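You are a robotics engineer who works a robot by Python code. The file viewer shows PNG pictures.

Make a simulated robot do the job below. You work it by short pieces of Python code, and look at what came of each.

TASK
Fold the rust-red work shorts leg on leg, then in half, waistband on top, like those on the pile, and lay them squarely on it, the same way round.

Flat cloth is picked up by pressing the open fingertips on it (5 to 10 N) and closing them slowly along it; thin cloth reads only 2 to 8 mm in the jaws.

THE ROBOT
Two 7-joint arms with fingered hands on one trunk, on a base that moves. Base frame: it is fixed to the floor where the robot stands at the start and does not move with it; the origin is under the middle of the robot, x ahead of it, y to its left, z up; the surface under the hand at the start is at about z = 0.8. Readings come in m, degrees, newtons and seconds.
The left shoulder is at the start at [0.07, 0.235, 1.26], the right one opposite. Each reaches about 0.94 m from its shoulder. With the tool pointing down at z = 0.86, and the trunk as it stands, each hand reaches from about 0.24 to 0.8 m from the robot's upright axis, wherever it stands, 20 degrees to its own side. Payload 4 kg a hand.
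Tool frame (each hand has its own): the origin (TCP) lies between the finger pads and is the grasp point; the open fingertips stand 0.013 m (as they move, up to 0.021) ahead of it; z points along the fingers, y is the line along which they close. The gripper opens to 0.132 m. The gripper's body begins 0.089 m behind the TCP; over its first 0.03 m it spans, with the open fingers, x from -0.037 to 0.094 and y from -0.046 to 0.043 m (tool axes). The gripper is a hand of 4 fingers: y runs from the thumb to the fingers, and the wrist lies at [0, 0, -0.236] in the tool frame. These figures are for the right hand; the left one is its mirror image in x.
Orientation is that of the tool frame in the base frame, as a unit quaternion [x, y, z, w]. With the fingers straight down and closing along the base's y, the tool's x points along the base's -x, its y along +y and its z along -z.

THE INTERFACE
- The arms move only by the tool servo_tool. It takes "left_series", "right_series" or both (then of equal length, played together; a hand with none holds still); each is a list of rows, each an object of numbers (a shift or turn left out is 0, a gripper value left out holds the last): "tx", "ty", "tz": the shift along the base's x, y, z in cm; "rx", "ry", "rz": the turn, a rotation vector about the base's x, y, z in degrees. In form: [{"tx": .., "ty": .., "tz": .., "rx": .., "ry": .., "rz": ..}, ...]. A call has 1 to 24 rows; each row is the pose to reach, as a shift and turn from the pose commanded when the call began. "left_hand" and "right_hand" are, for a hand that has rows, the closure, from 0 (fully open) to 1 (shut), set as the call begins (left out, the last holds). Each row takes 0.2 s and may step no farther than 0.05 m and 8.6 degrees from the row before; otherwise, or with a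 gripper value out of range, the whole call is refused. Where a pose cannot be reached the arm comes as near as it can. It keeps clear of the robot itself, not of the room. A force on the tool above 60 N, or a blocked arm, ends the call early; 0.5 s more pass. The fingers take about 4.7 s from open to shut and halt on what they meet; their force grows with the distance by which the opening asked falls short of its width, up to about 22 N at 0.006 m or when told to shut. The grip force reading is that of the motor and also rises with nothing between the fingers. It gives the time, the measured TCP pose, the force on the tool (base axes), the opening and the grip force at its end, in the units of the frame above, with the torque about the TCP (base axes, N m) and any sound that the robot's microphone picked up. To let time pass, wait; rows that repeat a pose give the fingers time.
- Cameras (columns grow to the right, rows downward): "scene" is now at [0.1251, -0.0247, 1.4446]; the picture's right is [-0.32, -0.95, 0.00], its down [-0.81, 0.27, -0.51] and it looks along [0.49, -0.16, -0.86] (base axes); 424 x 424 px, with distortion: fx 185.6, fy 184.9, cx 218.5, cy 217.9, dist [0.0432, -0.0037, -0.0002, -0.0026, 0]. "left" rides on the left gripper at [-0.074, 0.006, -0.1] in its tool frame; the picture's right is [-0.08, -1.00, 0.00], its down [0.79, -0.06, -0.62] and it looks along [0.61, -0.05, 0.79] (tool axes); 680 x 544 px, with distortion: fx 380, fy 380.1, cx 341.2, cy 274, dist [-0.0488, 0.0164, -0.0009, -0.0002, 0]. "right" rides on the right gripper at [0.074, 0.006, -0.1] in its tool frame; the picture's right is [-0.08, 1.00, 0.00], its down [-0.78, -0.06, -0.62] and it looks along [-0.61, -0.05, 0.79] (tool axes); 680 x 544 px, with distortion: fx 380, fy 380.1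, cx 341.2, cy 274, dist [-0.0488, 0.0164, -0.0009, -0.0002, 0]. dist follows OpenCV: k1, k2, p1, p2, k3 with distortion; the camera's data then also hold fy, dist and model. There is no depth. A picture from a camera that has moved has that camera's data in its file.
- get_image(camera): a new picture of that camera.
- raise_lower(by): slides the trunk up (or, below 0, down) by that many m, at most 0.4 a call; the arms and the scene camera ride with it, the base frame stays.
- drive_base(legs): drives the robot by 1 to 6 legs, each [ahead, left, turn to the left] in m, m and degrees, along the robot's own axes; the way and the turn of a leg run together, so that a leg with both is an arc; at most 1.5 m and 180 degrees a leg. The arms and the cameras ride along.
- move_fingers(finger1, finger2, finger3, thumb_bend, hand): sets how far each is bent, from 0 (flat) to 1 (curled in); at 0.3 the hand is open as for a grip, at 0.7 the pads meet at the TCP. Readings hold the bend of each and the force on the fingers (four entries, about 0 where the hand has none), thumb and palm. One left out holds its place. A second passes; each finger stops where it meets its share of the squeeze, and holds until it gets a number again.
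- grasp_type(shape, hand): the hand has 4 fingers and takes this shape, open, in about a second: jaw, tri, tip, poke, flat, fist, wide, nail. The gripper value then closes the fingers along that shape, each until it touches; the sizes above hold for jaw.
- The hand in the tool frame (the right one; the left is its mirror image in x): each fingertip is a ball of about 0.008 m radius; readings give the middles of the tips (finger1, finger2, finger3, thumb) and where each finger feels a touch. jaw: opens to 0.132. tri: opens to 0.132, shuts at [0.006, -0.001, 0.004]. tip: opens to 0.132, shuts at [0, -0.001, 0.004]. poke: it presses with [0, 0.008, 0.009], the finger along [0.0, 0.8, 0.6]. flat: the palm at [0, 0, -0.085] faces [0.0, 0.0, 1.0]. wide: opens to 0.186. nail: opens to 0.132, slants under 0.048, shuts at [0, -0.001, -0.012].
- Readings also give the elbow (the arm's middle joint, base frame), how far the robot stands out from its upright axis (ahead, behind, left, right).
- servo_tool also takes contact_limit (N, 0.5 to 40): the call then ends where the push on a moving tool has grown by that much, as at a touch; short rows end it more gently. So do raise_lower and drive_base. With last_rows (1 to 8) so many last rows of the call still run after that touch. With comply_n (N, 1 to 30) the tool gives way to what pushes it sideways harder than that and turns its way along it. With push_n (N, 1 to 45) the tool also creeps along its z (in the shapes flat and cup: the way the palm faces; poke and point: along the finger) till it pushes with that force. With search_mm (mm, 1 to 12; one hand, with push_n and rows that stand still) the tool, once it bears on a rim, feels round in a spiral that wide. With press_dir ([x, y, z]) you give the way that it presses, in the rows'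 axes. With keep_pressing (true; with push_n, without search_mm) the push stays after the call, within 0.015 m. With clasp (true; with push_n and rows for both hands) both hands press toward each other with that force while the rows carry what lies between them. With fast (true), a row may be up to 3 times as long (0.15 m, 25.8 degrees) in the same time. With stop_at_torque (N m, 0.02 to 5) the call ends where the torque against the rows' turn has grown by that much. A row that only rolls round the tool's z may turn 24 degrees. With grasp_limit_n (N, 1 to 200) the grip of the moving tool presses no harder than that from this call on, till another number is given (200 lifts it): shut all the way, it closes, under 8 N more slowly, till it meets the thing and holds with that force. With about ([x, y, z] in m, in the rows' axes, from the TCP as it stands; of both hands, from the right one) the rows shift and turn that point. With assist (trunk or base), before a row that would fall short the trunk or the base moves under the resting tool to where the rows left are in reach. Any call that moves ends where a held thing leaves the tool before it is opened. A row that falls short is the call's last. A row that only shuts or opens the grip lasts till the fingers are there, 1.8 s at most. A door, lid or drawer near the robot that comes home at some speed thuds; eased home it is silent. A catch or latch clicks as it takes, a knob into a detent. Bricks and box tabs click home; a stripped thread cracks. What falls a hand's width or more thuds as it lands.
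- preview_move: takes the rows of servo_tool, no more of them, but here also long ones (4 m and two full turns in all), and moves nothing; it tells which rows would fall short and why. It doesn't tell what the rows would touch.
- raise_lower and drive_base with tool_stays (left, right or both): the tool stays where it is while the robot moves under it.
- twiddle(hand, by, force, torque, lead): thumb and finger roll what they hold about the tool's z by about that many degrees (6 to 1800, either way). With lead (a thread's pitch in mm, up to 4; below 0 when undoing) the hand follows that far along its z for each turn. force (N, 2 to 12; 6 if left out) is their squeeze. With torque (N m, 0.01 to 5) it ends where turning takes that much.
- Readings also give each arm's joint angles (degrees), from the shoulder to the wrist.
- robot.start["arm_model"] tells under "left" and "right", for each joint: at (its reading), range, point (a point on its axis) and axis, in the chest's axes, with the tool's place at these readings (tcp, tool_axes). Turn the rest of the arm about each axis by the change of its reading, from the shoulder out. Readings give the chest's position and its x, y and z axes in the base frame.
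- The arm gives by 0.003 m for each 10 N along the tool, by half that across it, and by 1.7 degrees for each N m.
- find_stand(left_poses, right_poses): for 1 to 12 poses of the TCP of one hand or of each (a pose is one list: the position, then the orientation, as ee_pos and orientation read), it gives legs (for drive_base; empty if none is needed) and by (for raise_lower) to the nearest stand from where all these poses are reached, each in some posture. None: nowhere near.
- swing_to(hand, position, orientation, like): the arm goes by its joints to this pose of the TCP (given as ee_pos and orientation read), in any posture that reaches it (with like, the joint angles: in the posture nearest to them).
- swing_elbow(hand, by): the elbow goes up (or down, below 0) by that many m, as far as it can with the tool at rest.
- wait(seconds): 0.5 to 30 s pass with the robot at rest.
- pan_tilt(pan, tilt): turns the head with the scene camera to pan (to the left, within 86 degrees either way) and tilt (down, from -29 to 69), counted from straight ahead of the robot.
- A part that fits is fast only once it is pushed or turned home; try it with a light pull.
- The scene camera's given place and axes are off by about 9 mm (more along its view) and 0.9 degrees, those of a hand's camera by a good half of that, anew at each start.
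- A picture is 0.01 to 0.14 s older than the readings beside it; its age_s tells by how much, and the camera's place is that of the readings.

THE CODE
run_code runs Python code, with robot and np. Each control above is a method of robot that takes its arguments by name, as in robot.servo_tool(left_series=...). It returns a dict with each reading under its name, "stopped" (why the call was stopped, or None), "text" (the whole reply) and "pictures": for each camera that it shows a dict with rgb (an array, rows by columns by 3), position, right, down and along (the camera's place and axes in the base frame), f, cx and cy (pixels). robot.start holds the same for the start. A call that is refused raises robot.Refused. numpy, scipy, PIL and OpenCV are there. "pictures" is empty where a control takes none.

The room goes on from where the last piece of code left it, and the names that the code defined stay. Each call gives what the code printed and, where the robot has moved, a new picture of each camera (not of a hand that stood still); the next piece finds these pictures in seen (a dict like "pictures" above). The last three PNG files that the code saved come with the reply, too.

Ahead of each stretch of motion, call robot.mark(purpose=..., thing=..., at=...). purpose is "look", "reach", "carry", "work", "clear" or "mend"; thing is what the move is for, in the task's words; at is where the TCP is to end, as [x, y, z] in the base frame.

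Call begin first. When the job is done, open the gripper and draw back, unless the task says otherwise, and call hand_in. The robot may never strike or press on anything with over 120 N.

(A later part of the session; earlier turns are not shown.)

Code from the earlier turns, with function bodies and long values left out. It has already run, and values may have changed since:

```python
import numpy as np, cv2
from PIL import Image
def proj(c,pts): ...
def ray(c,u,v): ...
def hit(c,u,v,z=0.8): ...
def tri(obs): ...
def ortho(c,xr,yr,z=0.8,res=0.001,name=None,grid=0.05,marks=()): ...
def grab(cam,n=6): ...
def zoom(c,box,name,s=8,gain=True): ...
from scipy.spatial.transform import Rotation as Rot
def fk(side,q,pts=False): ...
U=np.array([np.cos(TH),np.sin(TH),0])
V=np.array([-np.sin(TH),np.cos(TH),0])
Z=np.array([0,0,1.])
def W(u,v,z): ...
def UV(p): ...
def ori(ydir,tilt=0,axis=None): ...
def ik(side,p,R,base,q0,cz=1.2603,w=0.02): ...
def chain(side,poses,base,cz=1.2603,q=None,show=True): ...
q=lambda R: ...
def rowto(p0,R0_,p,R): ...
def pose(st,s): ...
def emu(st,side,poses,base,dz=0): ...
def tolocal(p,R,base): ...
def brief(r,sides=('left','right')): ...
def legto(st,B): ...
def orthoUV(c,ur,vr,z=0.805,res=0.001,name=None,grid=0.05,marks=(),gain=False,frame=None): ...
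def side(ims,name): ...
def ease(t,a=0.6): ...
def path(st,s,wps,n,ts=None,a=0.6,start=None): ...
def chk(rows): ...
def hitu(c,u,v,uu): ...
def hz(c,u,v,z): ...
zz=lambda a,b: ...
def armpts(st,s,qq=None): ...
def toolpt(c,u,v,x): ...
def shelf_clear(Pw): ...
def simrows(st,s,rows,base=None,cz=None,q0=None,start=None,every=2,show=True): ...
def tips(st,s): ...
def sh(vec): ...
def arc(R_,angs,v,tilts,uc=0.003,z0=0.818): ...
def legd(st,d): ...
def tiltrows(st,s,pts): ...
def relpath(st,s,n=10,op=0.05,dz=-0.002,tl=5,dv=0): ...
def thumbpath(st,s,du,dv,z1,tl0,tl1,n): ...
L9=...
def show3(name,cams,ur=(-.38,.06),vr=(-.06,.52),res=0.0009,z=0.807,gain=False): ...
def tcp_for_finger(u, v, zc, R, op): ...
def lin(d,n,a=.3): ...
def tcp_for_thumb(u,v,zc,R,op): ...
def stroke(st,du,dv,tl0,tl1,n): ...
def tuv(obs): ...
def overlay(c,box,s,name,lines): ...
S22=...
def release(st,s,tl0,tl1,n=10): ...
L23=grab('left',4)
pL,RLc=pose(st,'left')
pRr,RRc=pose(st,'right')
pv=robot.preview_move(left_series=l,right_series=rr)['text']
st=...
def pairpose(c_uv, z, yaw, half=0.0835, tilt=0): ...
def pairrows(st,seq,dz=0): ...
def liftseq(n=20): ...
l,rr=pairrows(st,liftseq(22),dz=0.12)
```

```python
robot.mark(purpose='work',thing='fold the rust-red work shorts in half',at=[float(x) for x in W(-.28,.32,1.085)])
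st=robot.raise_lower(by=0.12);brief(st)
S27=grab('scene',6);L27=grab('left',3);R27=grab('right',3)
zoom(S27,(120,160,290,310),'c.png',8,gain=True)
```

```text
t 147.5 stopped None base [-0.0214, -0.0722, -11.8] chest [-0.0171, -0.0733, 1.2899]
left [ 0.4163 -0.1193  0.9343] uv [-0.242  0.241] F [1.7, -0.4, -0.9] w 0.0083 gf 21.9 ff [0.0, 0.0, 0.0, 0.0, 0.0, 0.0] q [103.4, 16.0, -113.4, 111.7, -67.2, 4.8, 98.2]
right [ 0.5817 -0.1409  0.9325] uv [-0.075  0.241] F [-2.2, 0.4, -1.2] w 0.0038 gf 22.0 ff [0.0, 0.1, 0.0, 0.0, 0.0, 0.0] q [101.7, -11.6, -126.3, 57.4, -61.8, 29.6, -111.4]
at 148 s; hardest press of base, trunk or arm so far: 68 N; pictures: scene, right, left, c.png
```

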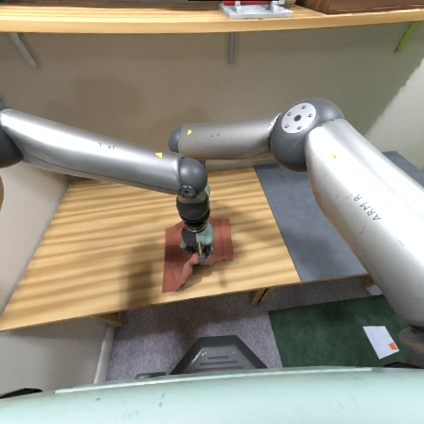

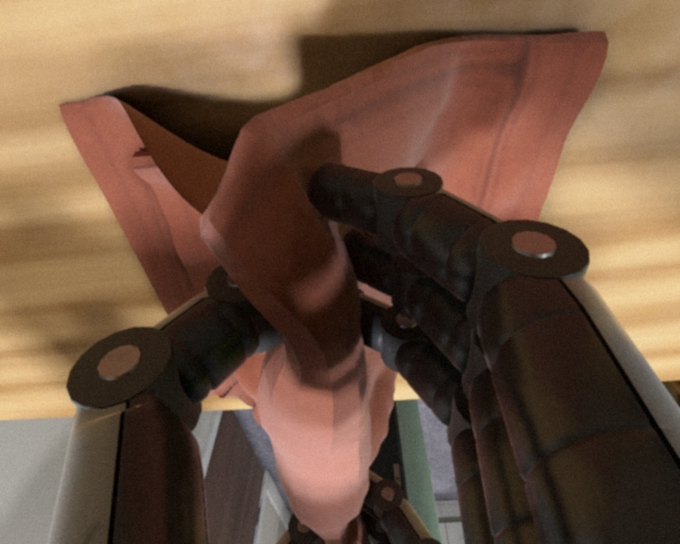

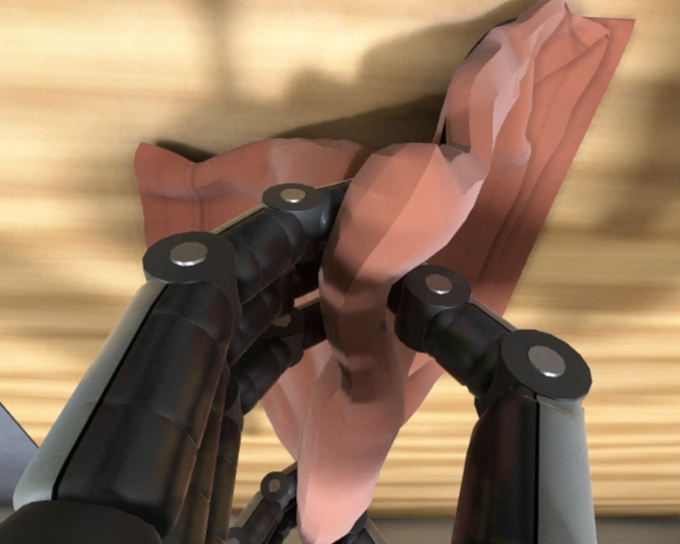

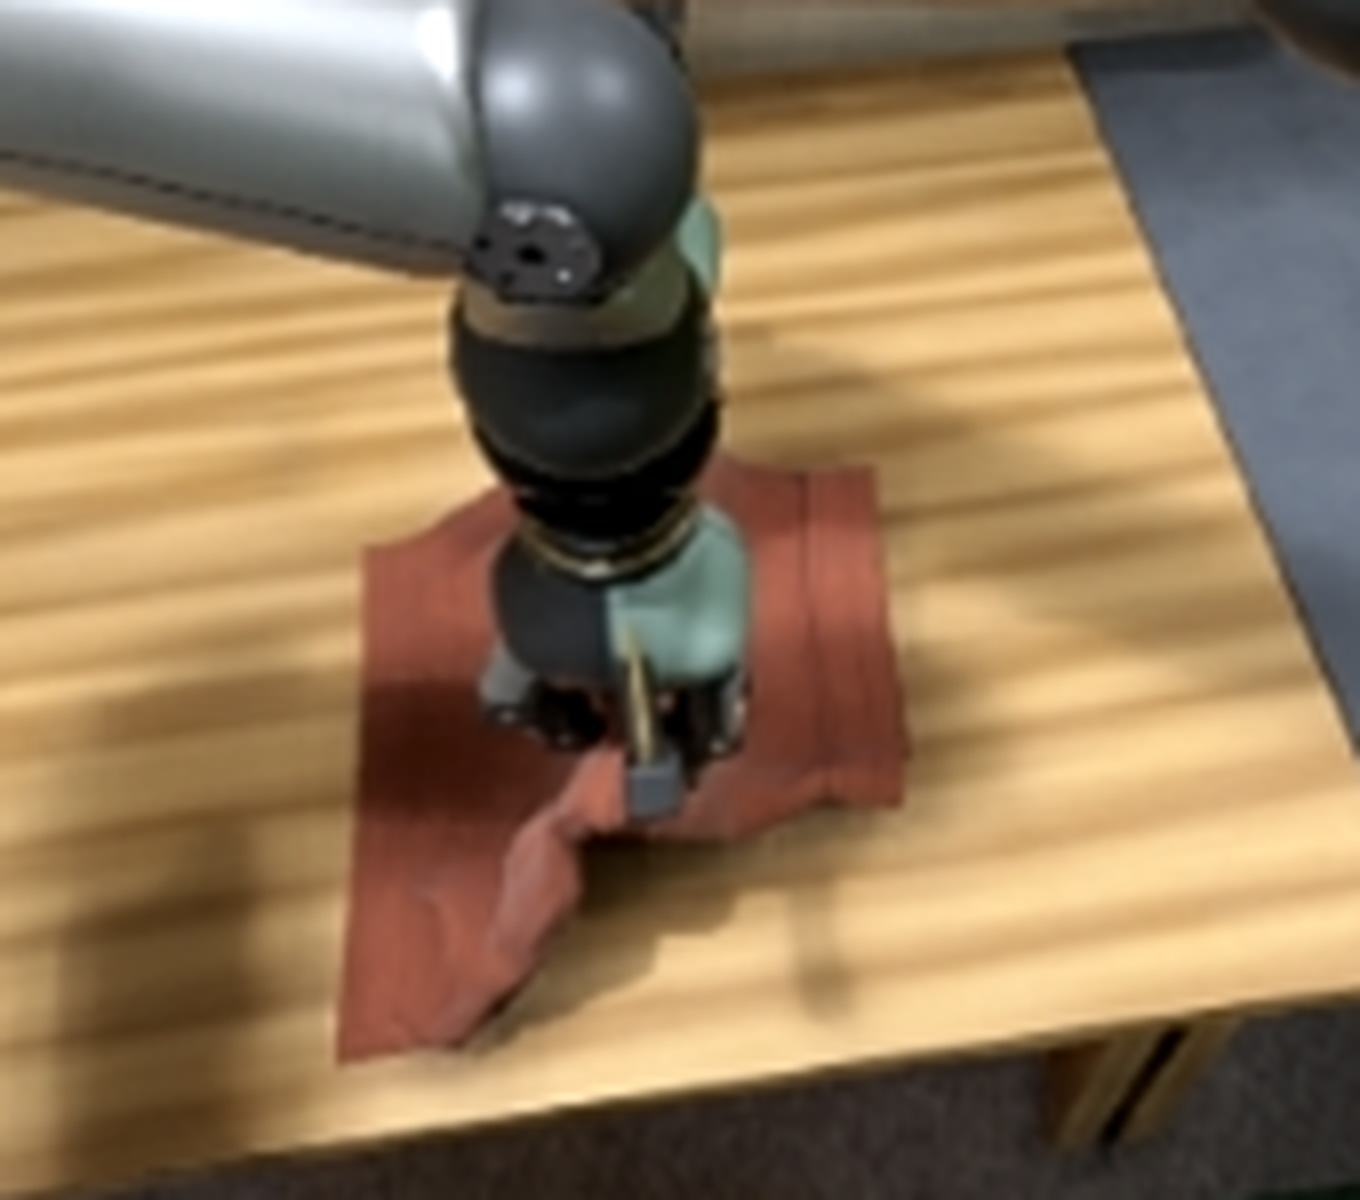

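```python
def liftseq(n=22):
    seq=[]
    for k in range(1,n+1):
        t=ease(k/n,.4)
        z=0.934+0.156*np.sin(min(1,t/0.45)*np.pi/2)
        s=np.clip((t-0.22)/0.78,0,1);s=ease(s,.5)
        seq.append(pairpose((-.1585-.12*s,.241),z,-84.3*s,half=.0835-.0015*t))
    return seq
l,rr=pairrows(st,liftseq(22));print(chk(l),chk(rr))
pv=robot.preview_move(left_series=l,right_series=rr)['text'];print(pv)
if pv.startswith('every'):
    st=robot.servo_tool(left_series=l,right_series=rr);brief(st)
    S28=grab('scene',6);L28=grab('left',3);R28=grab('right',3)
    zoom(S28,(120,160,310,330),'c.png',7,gain=True)
```

```text
(np.float64(2.03), np.float64(7.63)) (np.float64(2.03), np.float64(7.63))
every row is in reach
left fingertips at the last pose, as now bent (base frame): [[0.387, -0.01, 1.087], [0.378, -0.033, 1.085], [0.382, -0.056, 1.087], [0.402, -0.033, 1.088]]
right fingertips at the last pose, as now bent (base frame): [[0.378, -0.22, 1.088], [0.373, -0.197, 1.085], [0.378, -0.174, 1.087], [0.394, -0.198, 1.088]]
t 152.4 stopped None base [-0.0214, -0.0722, -11.8] chest [-0.0187, -0.0734, 1.2903]
left [ 0.3825 -0.0326  1.0912] uv [-0.287  0.322] F [0.3, -0.3, -1.4] w 0.0076 gf 22.1 ff [0.0, 0.0, 0.0, 0.0, 0.1, 0.0] q [132.5, 31.1, -114.7, 131.6, -65.0, 26.0, 18.4]
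right [ 0.3772 -0.197   1.0908] uv [-0.27   0.159] F [-0.6, 0.6, -1.3] w 0.0029 gf 21.9 ff [0.0, 0.0, 0.0, 0.0, 0.0, 0.1] q [125.4, 18.2, -108.0, 118.8, -68.2, 26.3, 0.6]
at 153 s; hardest press of base, trunk or arm so far: 68 N; pictures: scene, right, left, c.png
```

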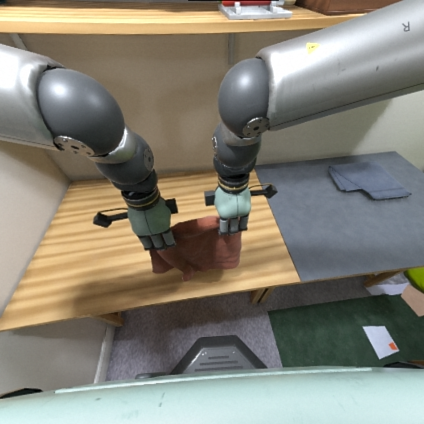

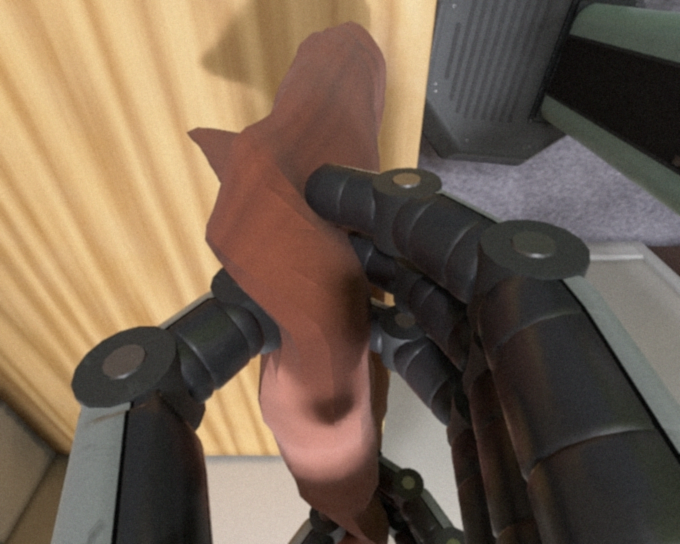

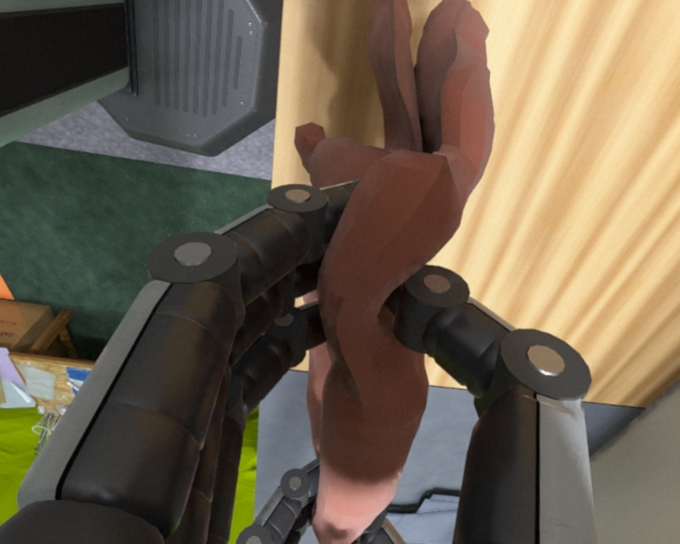

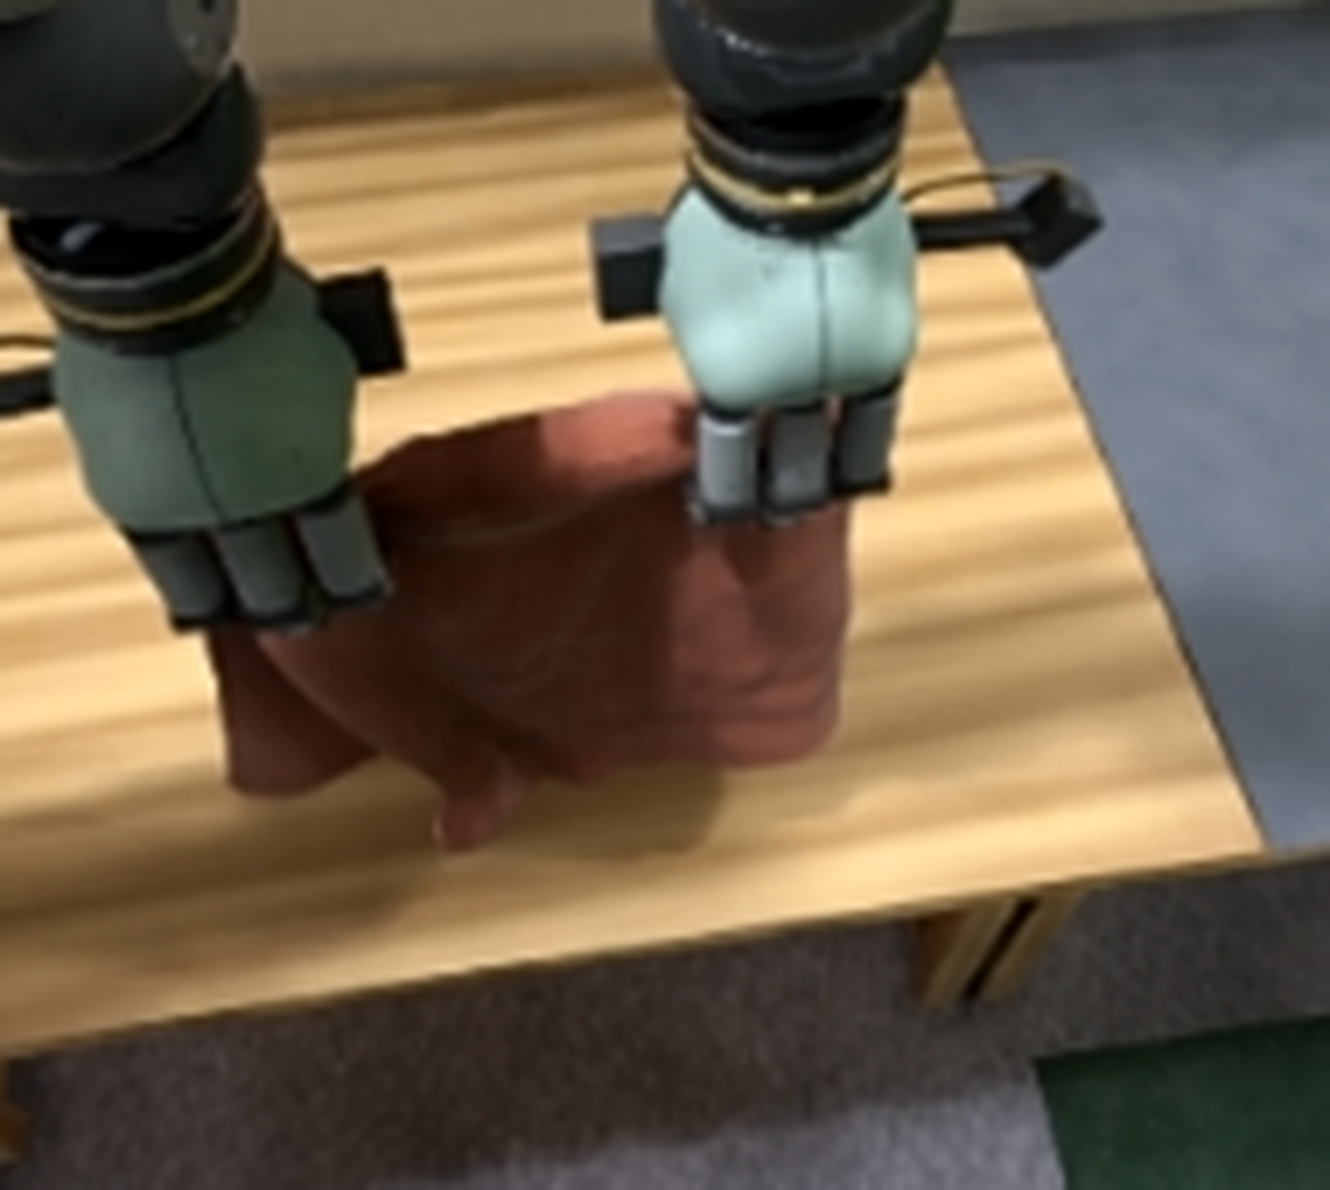

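```python
def baseuv(st):
    c=np.array(st['chest position']);ax=np.array(st['chest axes'][0]);h=np.degrees(np.arctan2(ax[1],ax[0]))
    b=c-0.006*ax;return b[0],b[1],h
def legUV(st,u,v,huv):
    x,y,h=baseuv(st);T=W(u,v,0);return legto({'robot x, y, heading':[x,y,h]},(T[0],T[1],huv-7.5))
lg=legUV(st,-.64,-.45,-10);print(lg)
robot.mark(purpose='carry',thing='folded rust-red work shorts to the pile',at=[float(x) for x in W(.215,-.555,.85)])
st=robot.drive_base(legs=[lg]);brief(st)
S29=grab('scene',10);L29=grab('left',3);R29=grab('right',3)
print(UV(np.array(st['chest position'])),baseuv(st))
Image.fromarray(S29['rgb']).resize((1272,1272),Image.LANCZOS).save('a.png')
orthoUV(S29,(-.1,.38),(-.88,-.4),z=0.82,res=0.0006,gain=True,name='b.png');
```

```text
[0.12882818690367068, -0.6693709384865328, -5.775417251654114]
t 157.3 stopped None base [-0.0688, -0.7483, -17.6] chest [-0.0632, -0.7454, 1.293]
left [ 0.3394 -0.7457  1.0923] uv [-0.236 -0.39 ] F [0.0, -0.7, -1.7] w 0.0071 gf 22.2 ff [0.1, 0.1, 0.0, 0.0, 0.0, 0.0] q [132.3, 31.1, -114.7, 131.8, -64.9, 25.7, 18.6]
right [ 0.3177 -0.9089  1.0924] uv [-0.236 -0.555] F [-0.4, 0.2, -1.5] w 0.0028 gf 21.4 ff [0.0, 0.0, 0.0, 0.0, 0.0, 0.1] q [125.2, 18.4, -107.9, 119.1, -68.0, 25.8, 0.7]
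[-0.63536236 -0.44261809] (np.float64(-0.0689198), np.float64(-0.7435873999999999), np.float64(-17.583366488560305))
at 160 s; hardest press of base, trunk or arm so far: 68 N; pictures: scene, right, left, a.png, b.png
```

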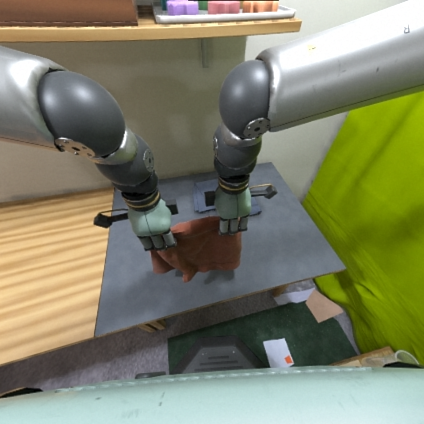

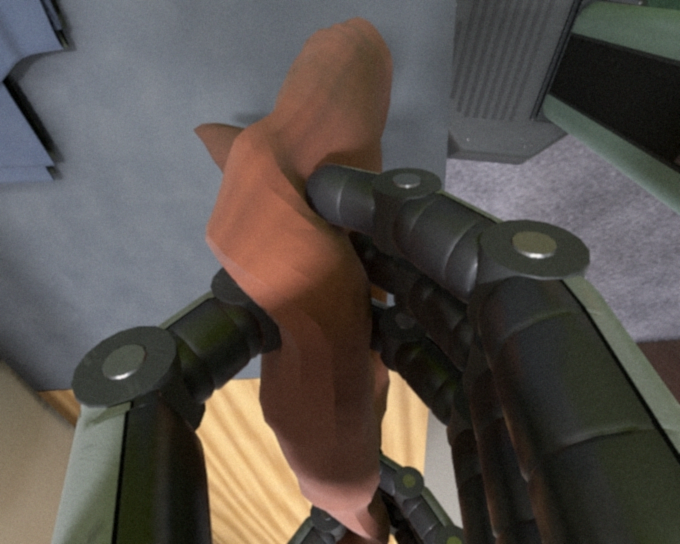

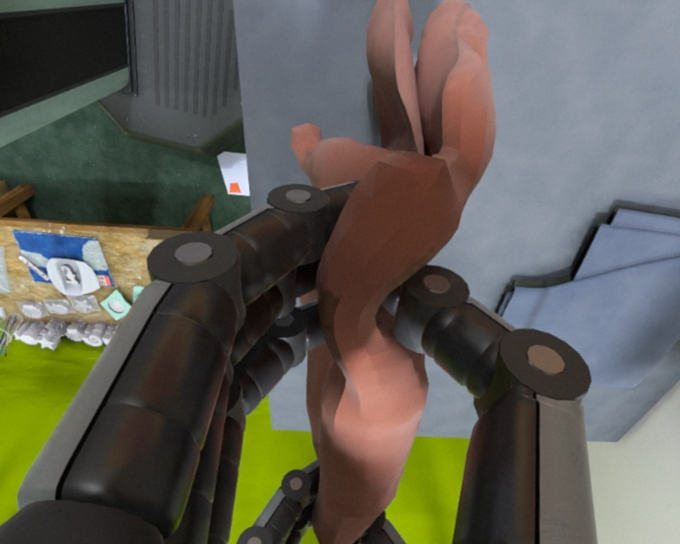

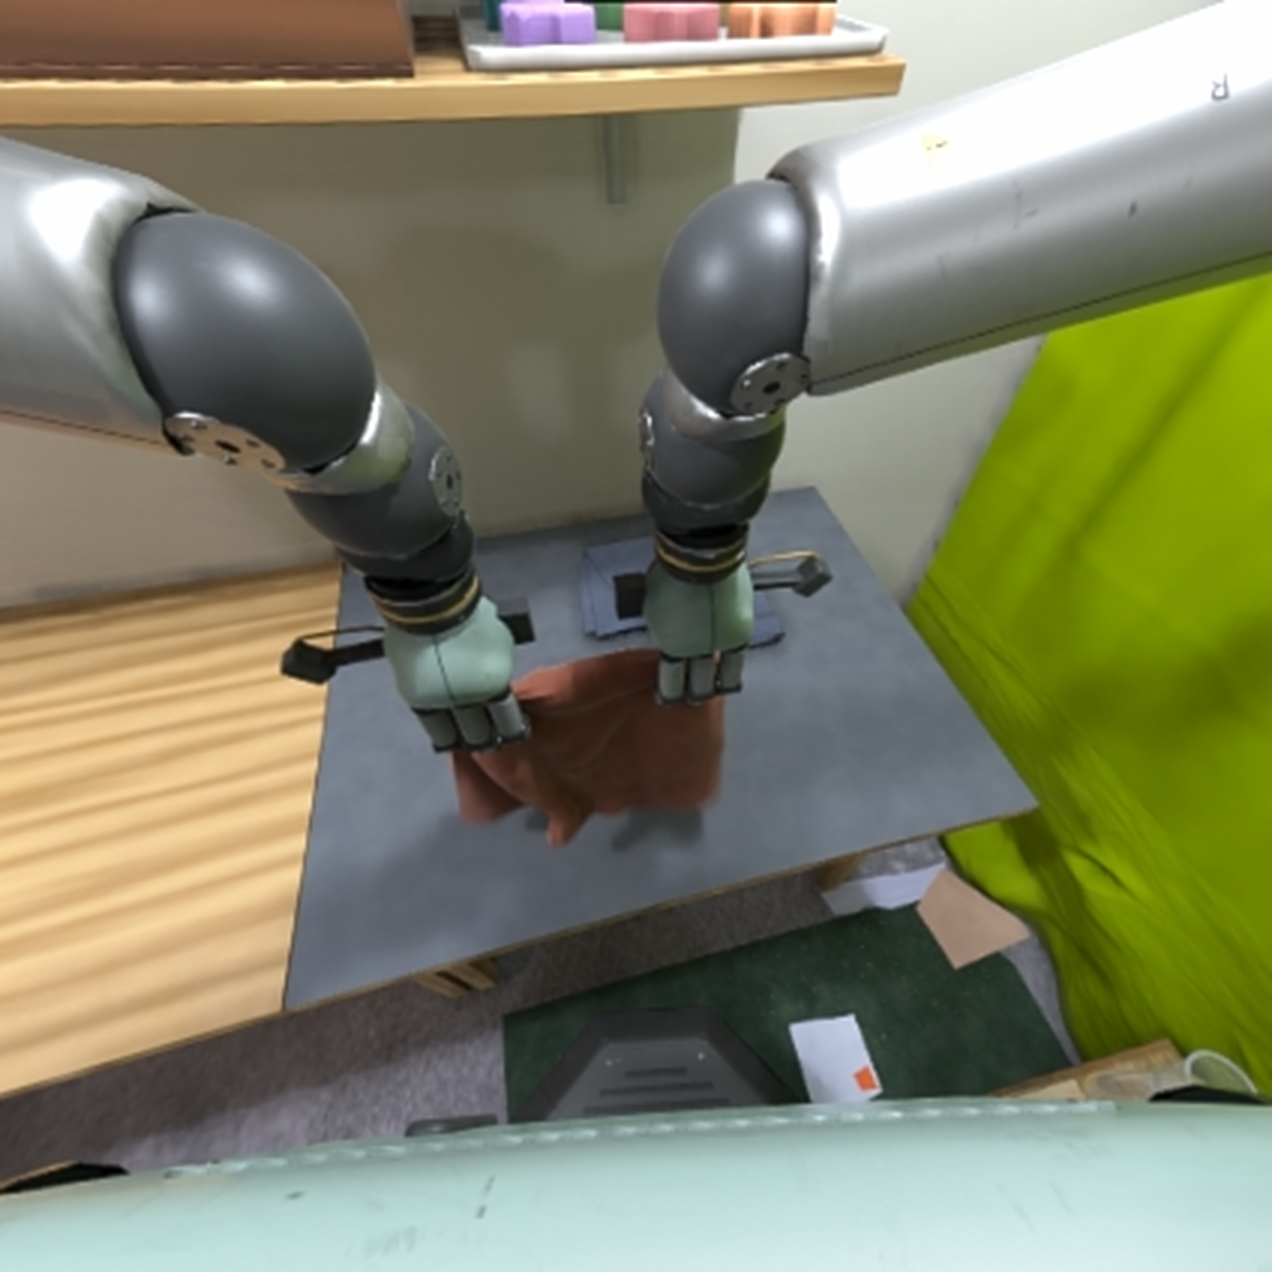

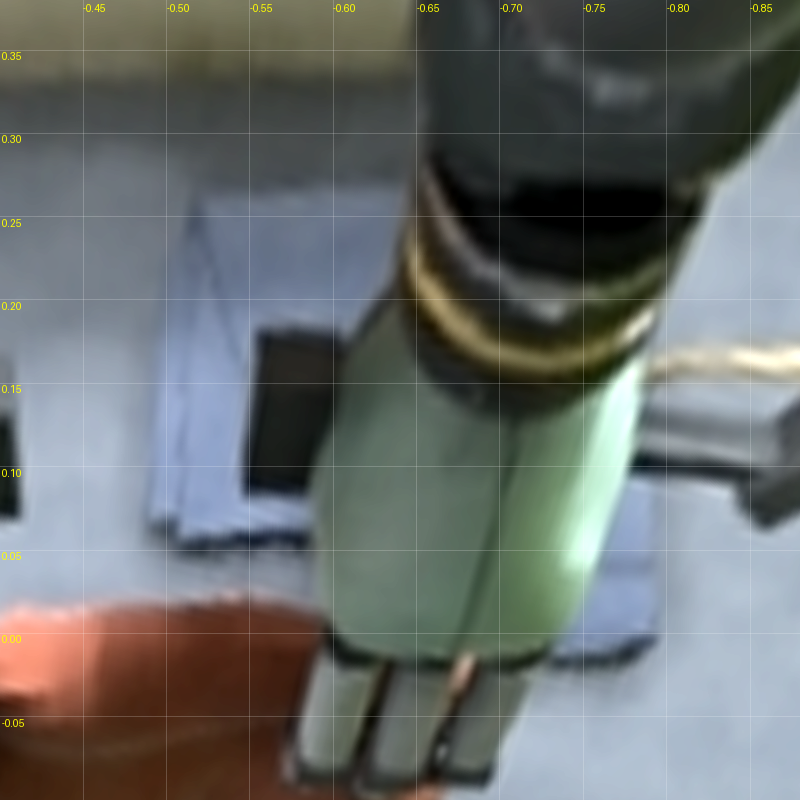

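```python
zoom(R29,(0,0,120,200),'a.png',6);zoom(L29,(480,180,680,420),'b.png',5)
side([orthoUV(c,(-.1,.38),(-.88,-.4),z=0.82,res=0.0007) for c in (L29,R29)],'c.png')
```

```text
at 160 s; hardest press of base, trunk or arm so far: 68 N; pictures: a.png, b.png, c.png
```

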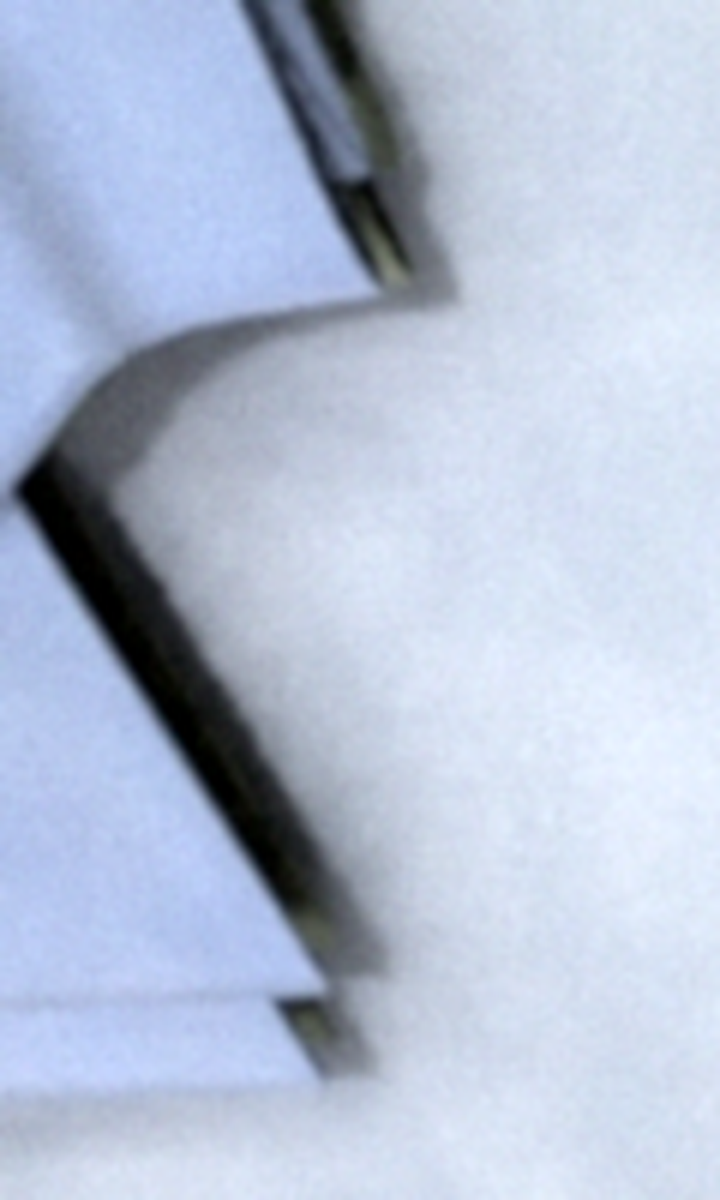

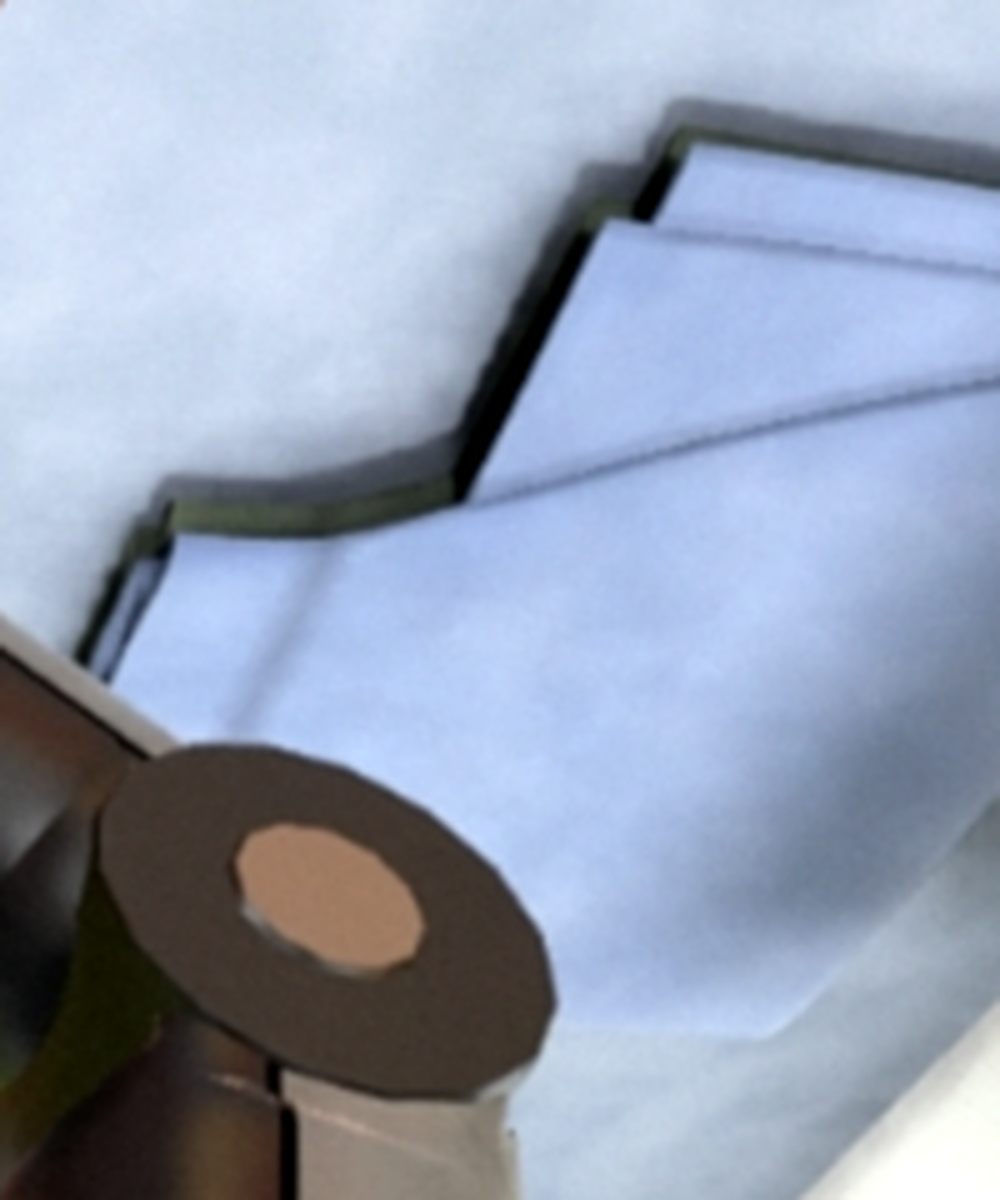

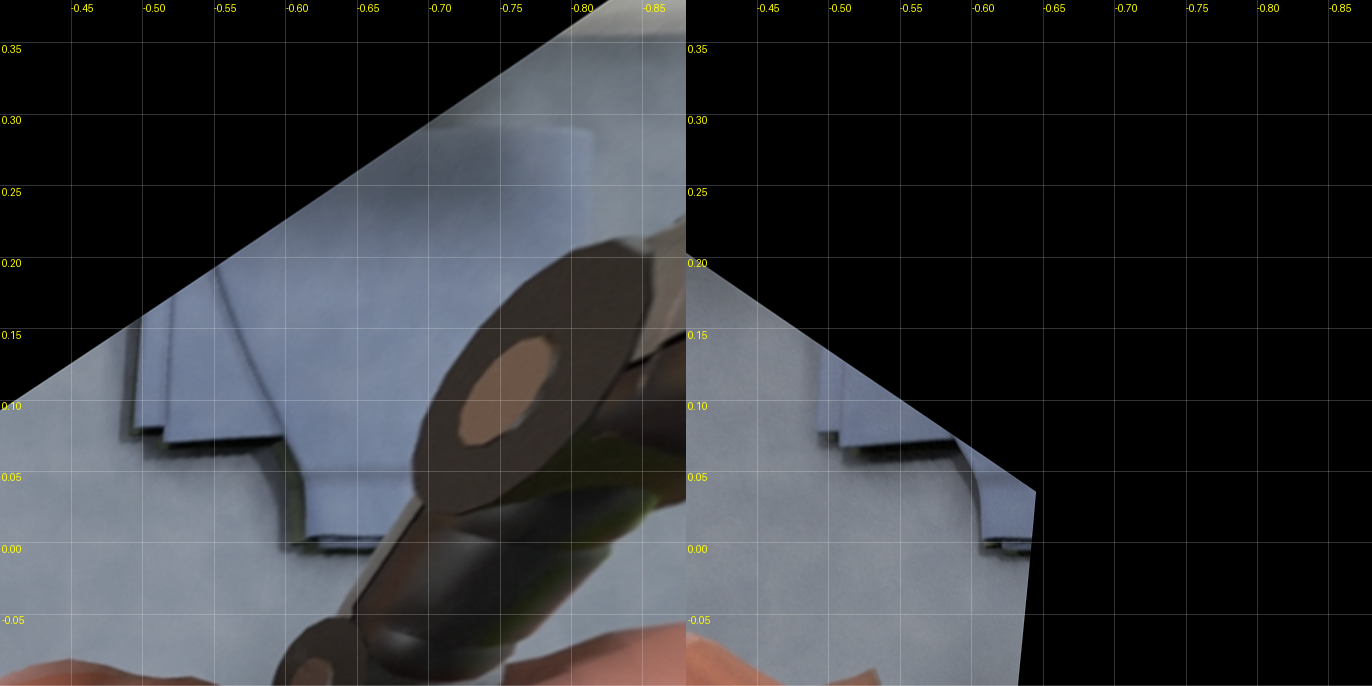

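```python
brief(st)
print([k for k in st.keys()])
```

```text
t 157.3 stopped None base [-0.0688, -0.7483, -17.6] chest [-0.0632, -0.7454, 1.293]
left [ 0.3394 -0.7457  1.0923] uv [-0.236 -0.39 ] F [0.0, -0.7, -1.7] w 0.0071 gf 22.2 ff [0.1, 0.1, 0.0, 0.0, 0.0, 0.0] q [132.3, 31.1, -114.7, 131.8, -64.9, 25.7, 18.6]
right [ 0.3177 -0.9089  1.0924] uv [-0.236 -0.555] F [-0.4, 0.2, -1.5] w 0.0028 gf 21.4 ff [0.0, 0.0, 0.0, 0.0, 0.0, 0.1] q [125.2, 18.4, -107.9, 119.1, -68.0, 25.8, 0.7]
['stopped', 'text', 'clock', 'left_ee_pos', 'left_orientation', 'left_wrist_force', 'left_wrist_torque', 'left_grip_width', 'left_grasp_force', 'left_shape', 'left_bend', 'left_finger forces', 'left_fingertips', 'left_joint angles', 'left_elbow', 'right_ee_pos', 'right_orientation', 'right_wrist_force', 'right_wrist_torque', 'right_grip_width', 'right_grasp_force', 'right_shape', 'right_bend', 'right_finger forces', 'right_fingertips', 'right_joint angles', 'right_elbow', 'trunk travel left (down, up)', 'robot x, y, heading', 'stands out', 'chest position', 'chest axes', 'head pan, tilt', 'hardest press of base, trunk or arm so far', 'stops so far', 'pictures']
at 160 s; hardest press of base, trunk or arm so far: 68 N; pictures: none, as the robot has not moved
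```

```python
S30=grab('scene');L30=grab('left');R30=grab('right')
Image.fromarray(S30['rgb']).resize((1060,1060),Image.LANCZOS).save('s30.png')
side([Image.fromarray(L30['rgb']),Image.fromarray(R30['rgb'])],'lr30.png')
a=orthoUV(R30,(-0.1,0.4),(-0.95,-0.35),0.82,0.001,gain=True);b=orthoUV(L30,(-0.1,0.4),(-0.95,-0.35),0.82,0.001,gain=True);c=orthoUV(S30,(-0.1,0.4),(-0.95,-0.35),0.82,0.001,gain=True)
side([b,a,c],'o30.png')
```

```text
at 160 s; hardest press of base, trunk or arm so far: 68 N; pictures: s30.png, lr30.png, o30.png
```

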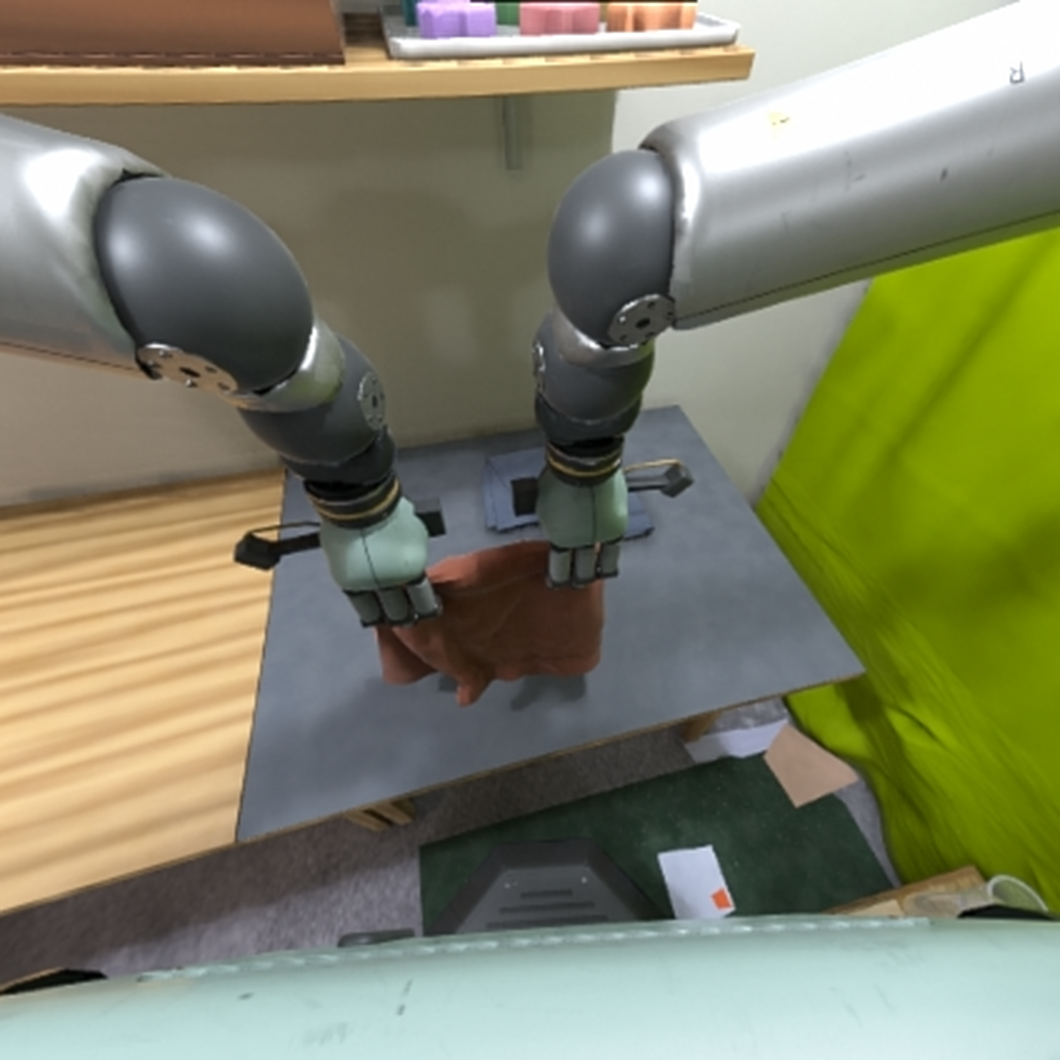

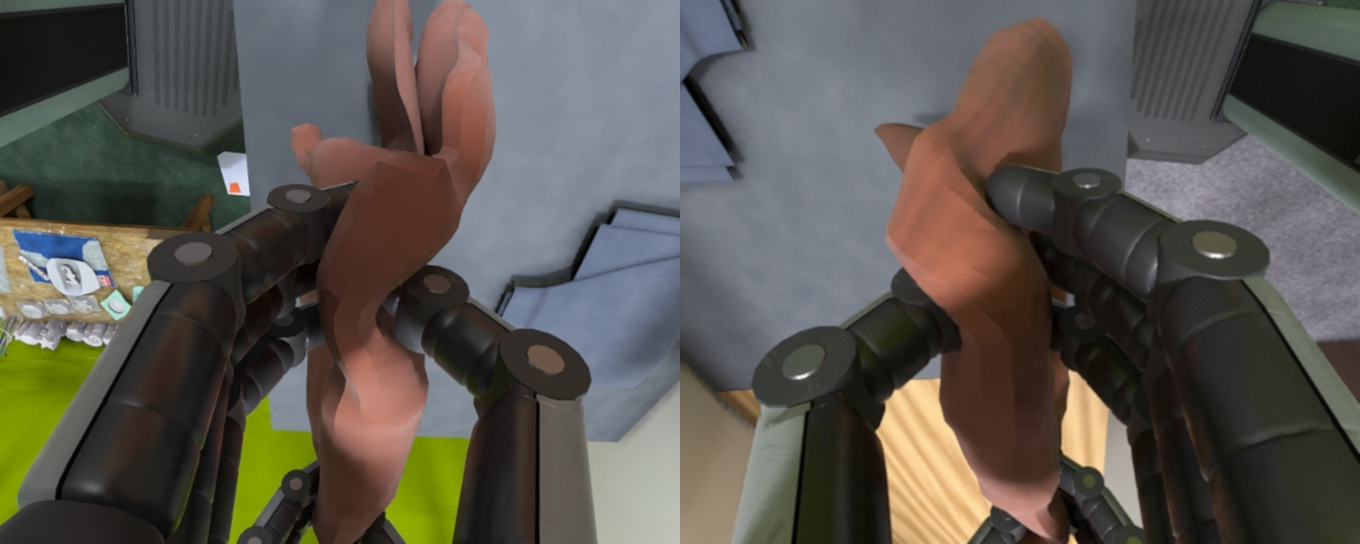

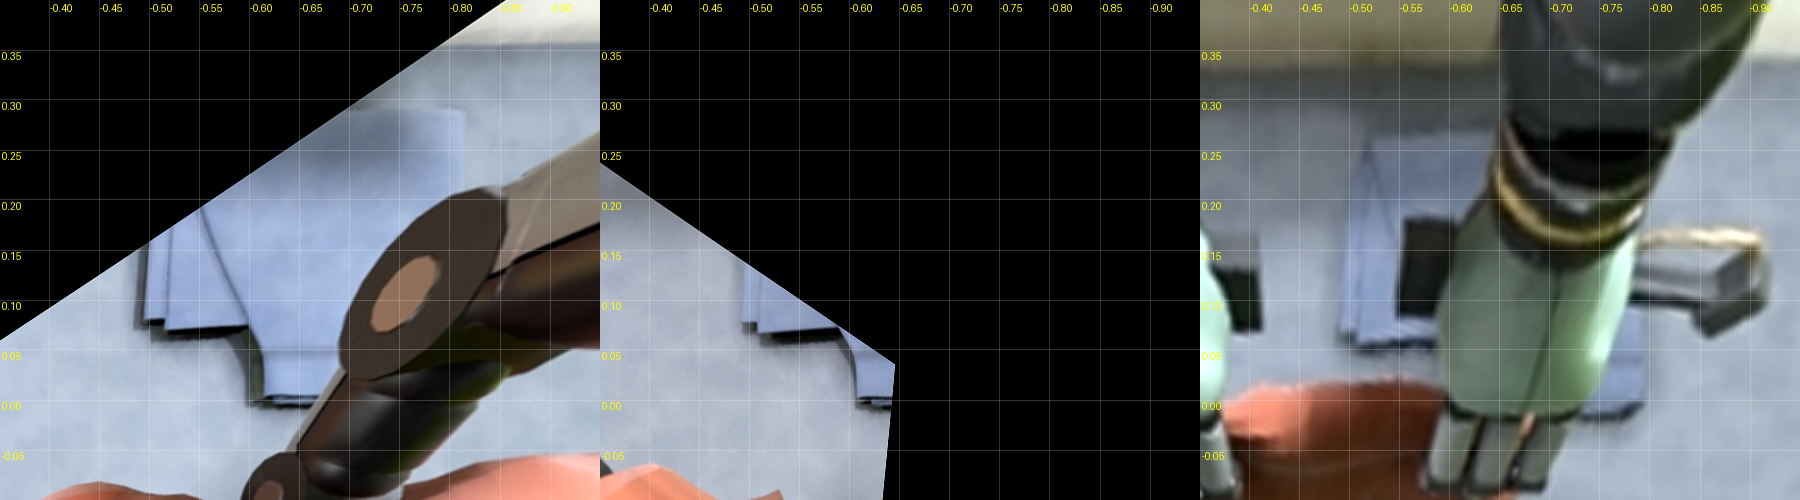

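```python
print(st['stands out'], st['trunk travel left (down, up)'], UV(np.r_[baseuv(st)[:2],0]))
for z in (0.25,0.3,0.4,0.6,0.8):
    print(z,hz(L30,128,88,z).round(3),hz(L30,128,5,z).round(3),hz(R30,1270-680,10,z).round(3),hz(R30,1232-680,115,z).round(3))
for s in ('left','right'):
    print(s,armpts(st,s).round(3))
    print([j['range'] for j in robot.start['arm_model'][s]['joints']] if 'joints' in robot.start['arm_model'][s] else robot.start['arm_model'][s].keys())
zoom(L30,(0,0,260,220),'a.png',4);zoom(R30,(420,0,680,260),'b.png',4)
```

```text
[0.48, 0.29, 0.47, 0.39] [-0.77, 0.17] [-0.64126982 -0.44156758]
0.25 [-0.724 -0.551  0.25 ] [-0.683 -0.388  0.25 ] [-0.754 -0.545  0.25 ] [-0.727 -0.335  0.25 ]
0.3 [-0.698 -0.539  0.3  ] [-0.659 -0.384  0.3  ] [-0.727 -0.55   0.3  ] [-0.701 -0.351  0.3  ]
0.4 [-0.647 -0.514  0.4  ] [-0.613 -0.377  0.4  ] [-0.673 -0.559  0.4  ] [-0.65  -0.382  0.4  ]
0.6 [-0.545 -0.465  0.6  ] [-0.519 -0.362  0.6  ] [-0.564 -0.577  0.6  ] [-0.547 -0.445  0.6  ]
0.8 [-0.443 -0.416  0.8  ] [-0.426 -0.348  0.8  ] [-0.455 -0.595  0.8  ] [-0.444 -0.508  0.8  ]
left [[-0.542 -0.294  1.293]
 [-0.529 -0.221  1.293]
 [-0.455 -0.18   1.353]
 [-0.266 -0.11   1.493]
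 [-0.272 -0.377  1.401]
 [-0.239 -0.388  1.33 ]
 [-0.239 -0.388  1.275]
 [-0.239 -0.389  1.094]]
dict_keys(['at', 'range', 'point', 'axis', 'slides', 'tcp', 'tool_axes'])
right [[-0.599 -0.613  1.294]
 [-0.611 -0.685  1.294]
 [-0.538 -0.732  1.351]
 [-0.347 -0.814  1.482]
 [-0.275 -0.554  1.401]
 [-0.241 -0.554  1.331]
 [-0.24  -0.554  1.276]
 [-0.239 -0.554  1.094]]
dict_keys(['at', 'range', 'point', 'axis', 'slides', 'tcp', 'tool_axes'])
at 160 s; hardest press of base, trunk or arm so far: 68 N; pictures: a.png, b.png
```

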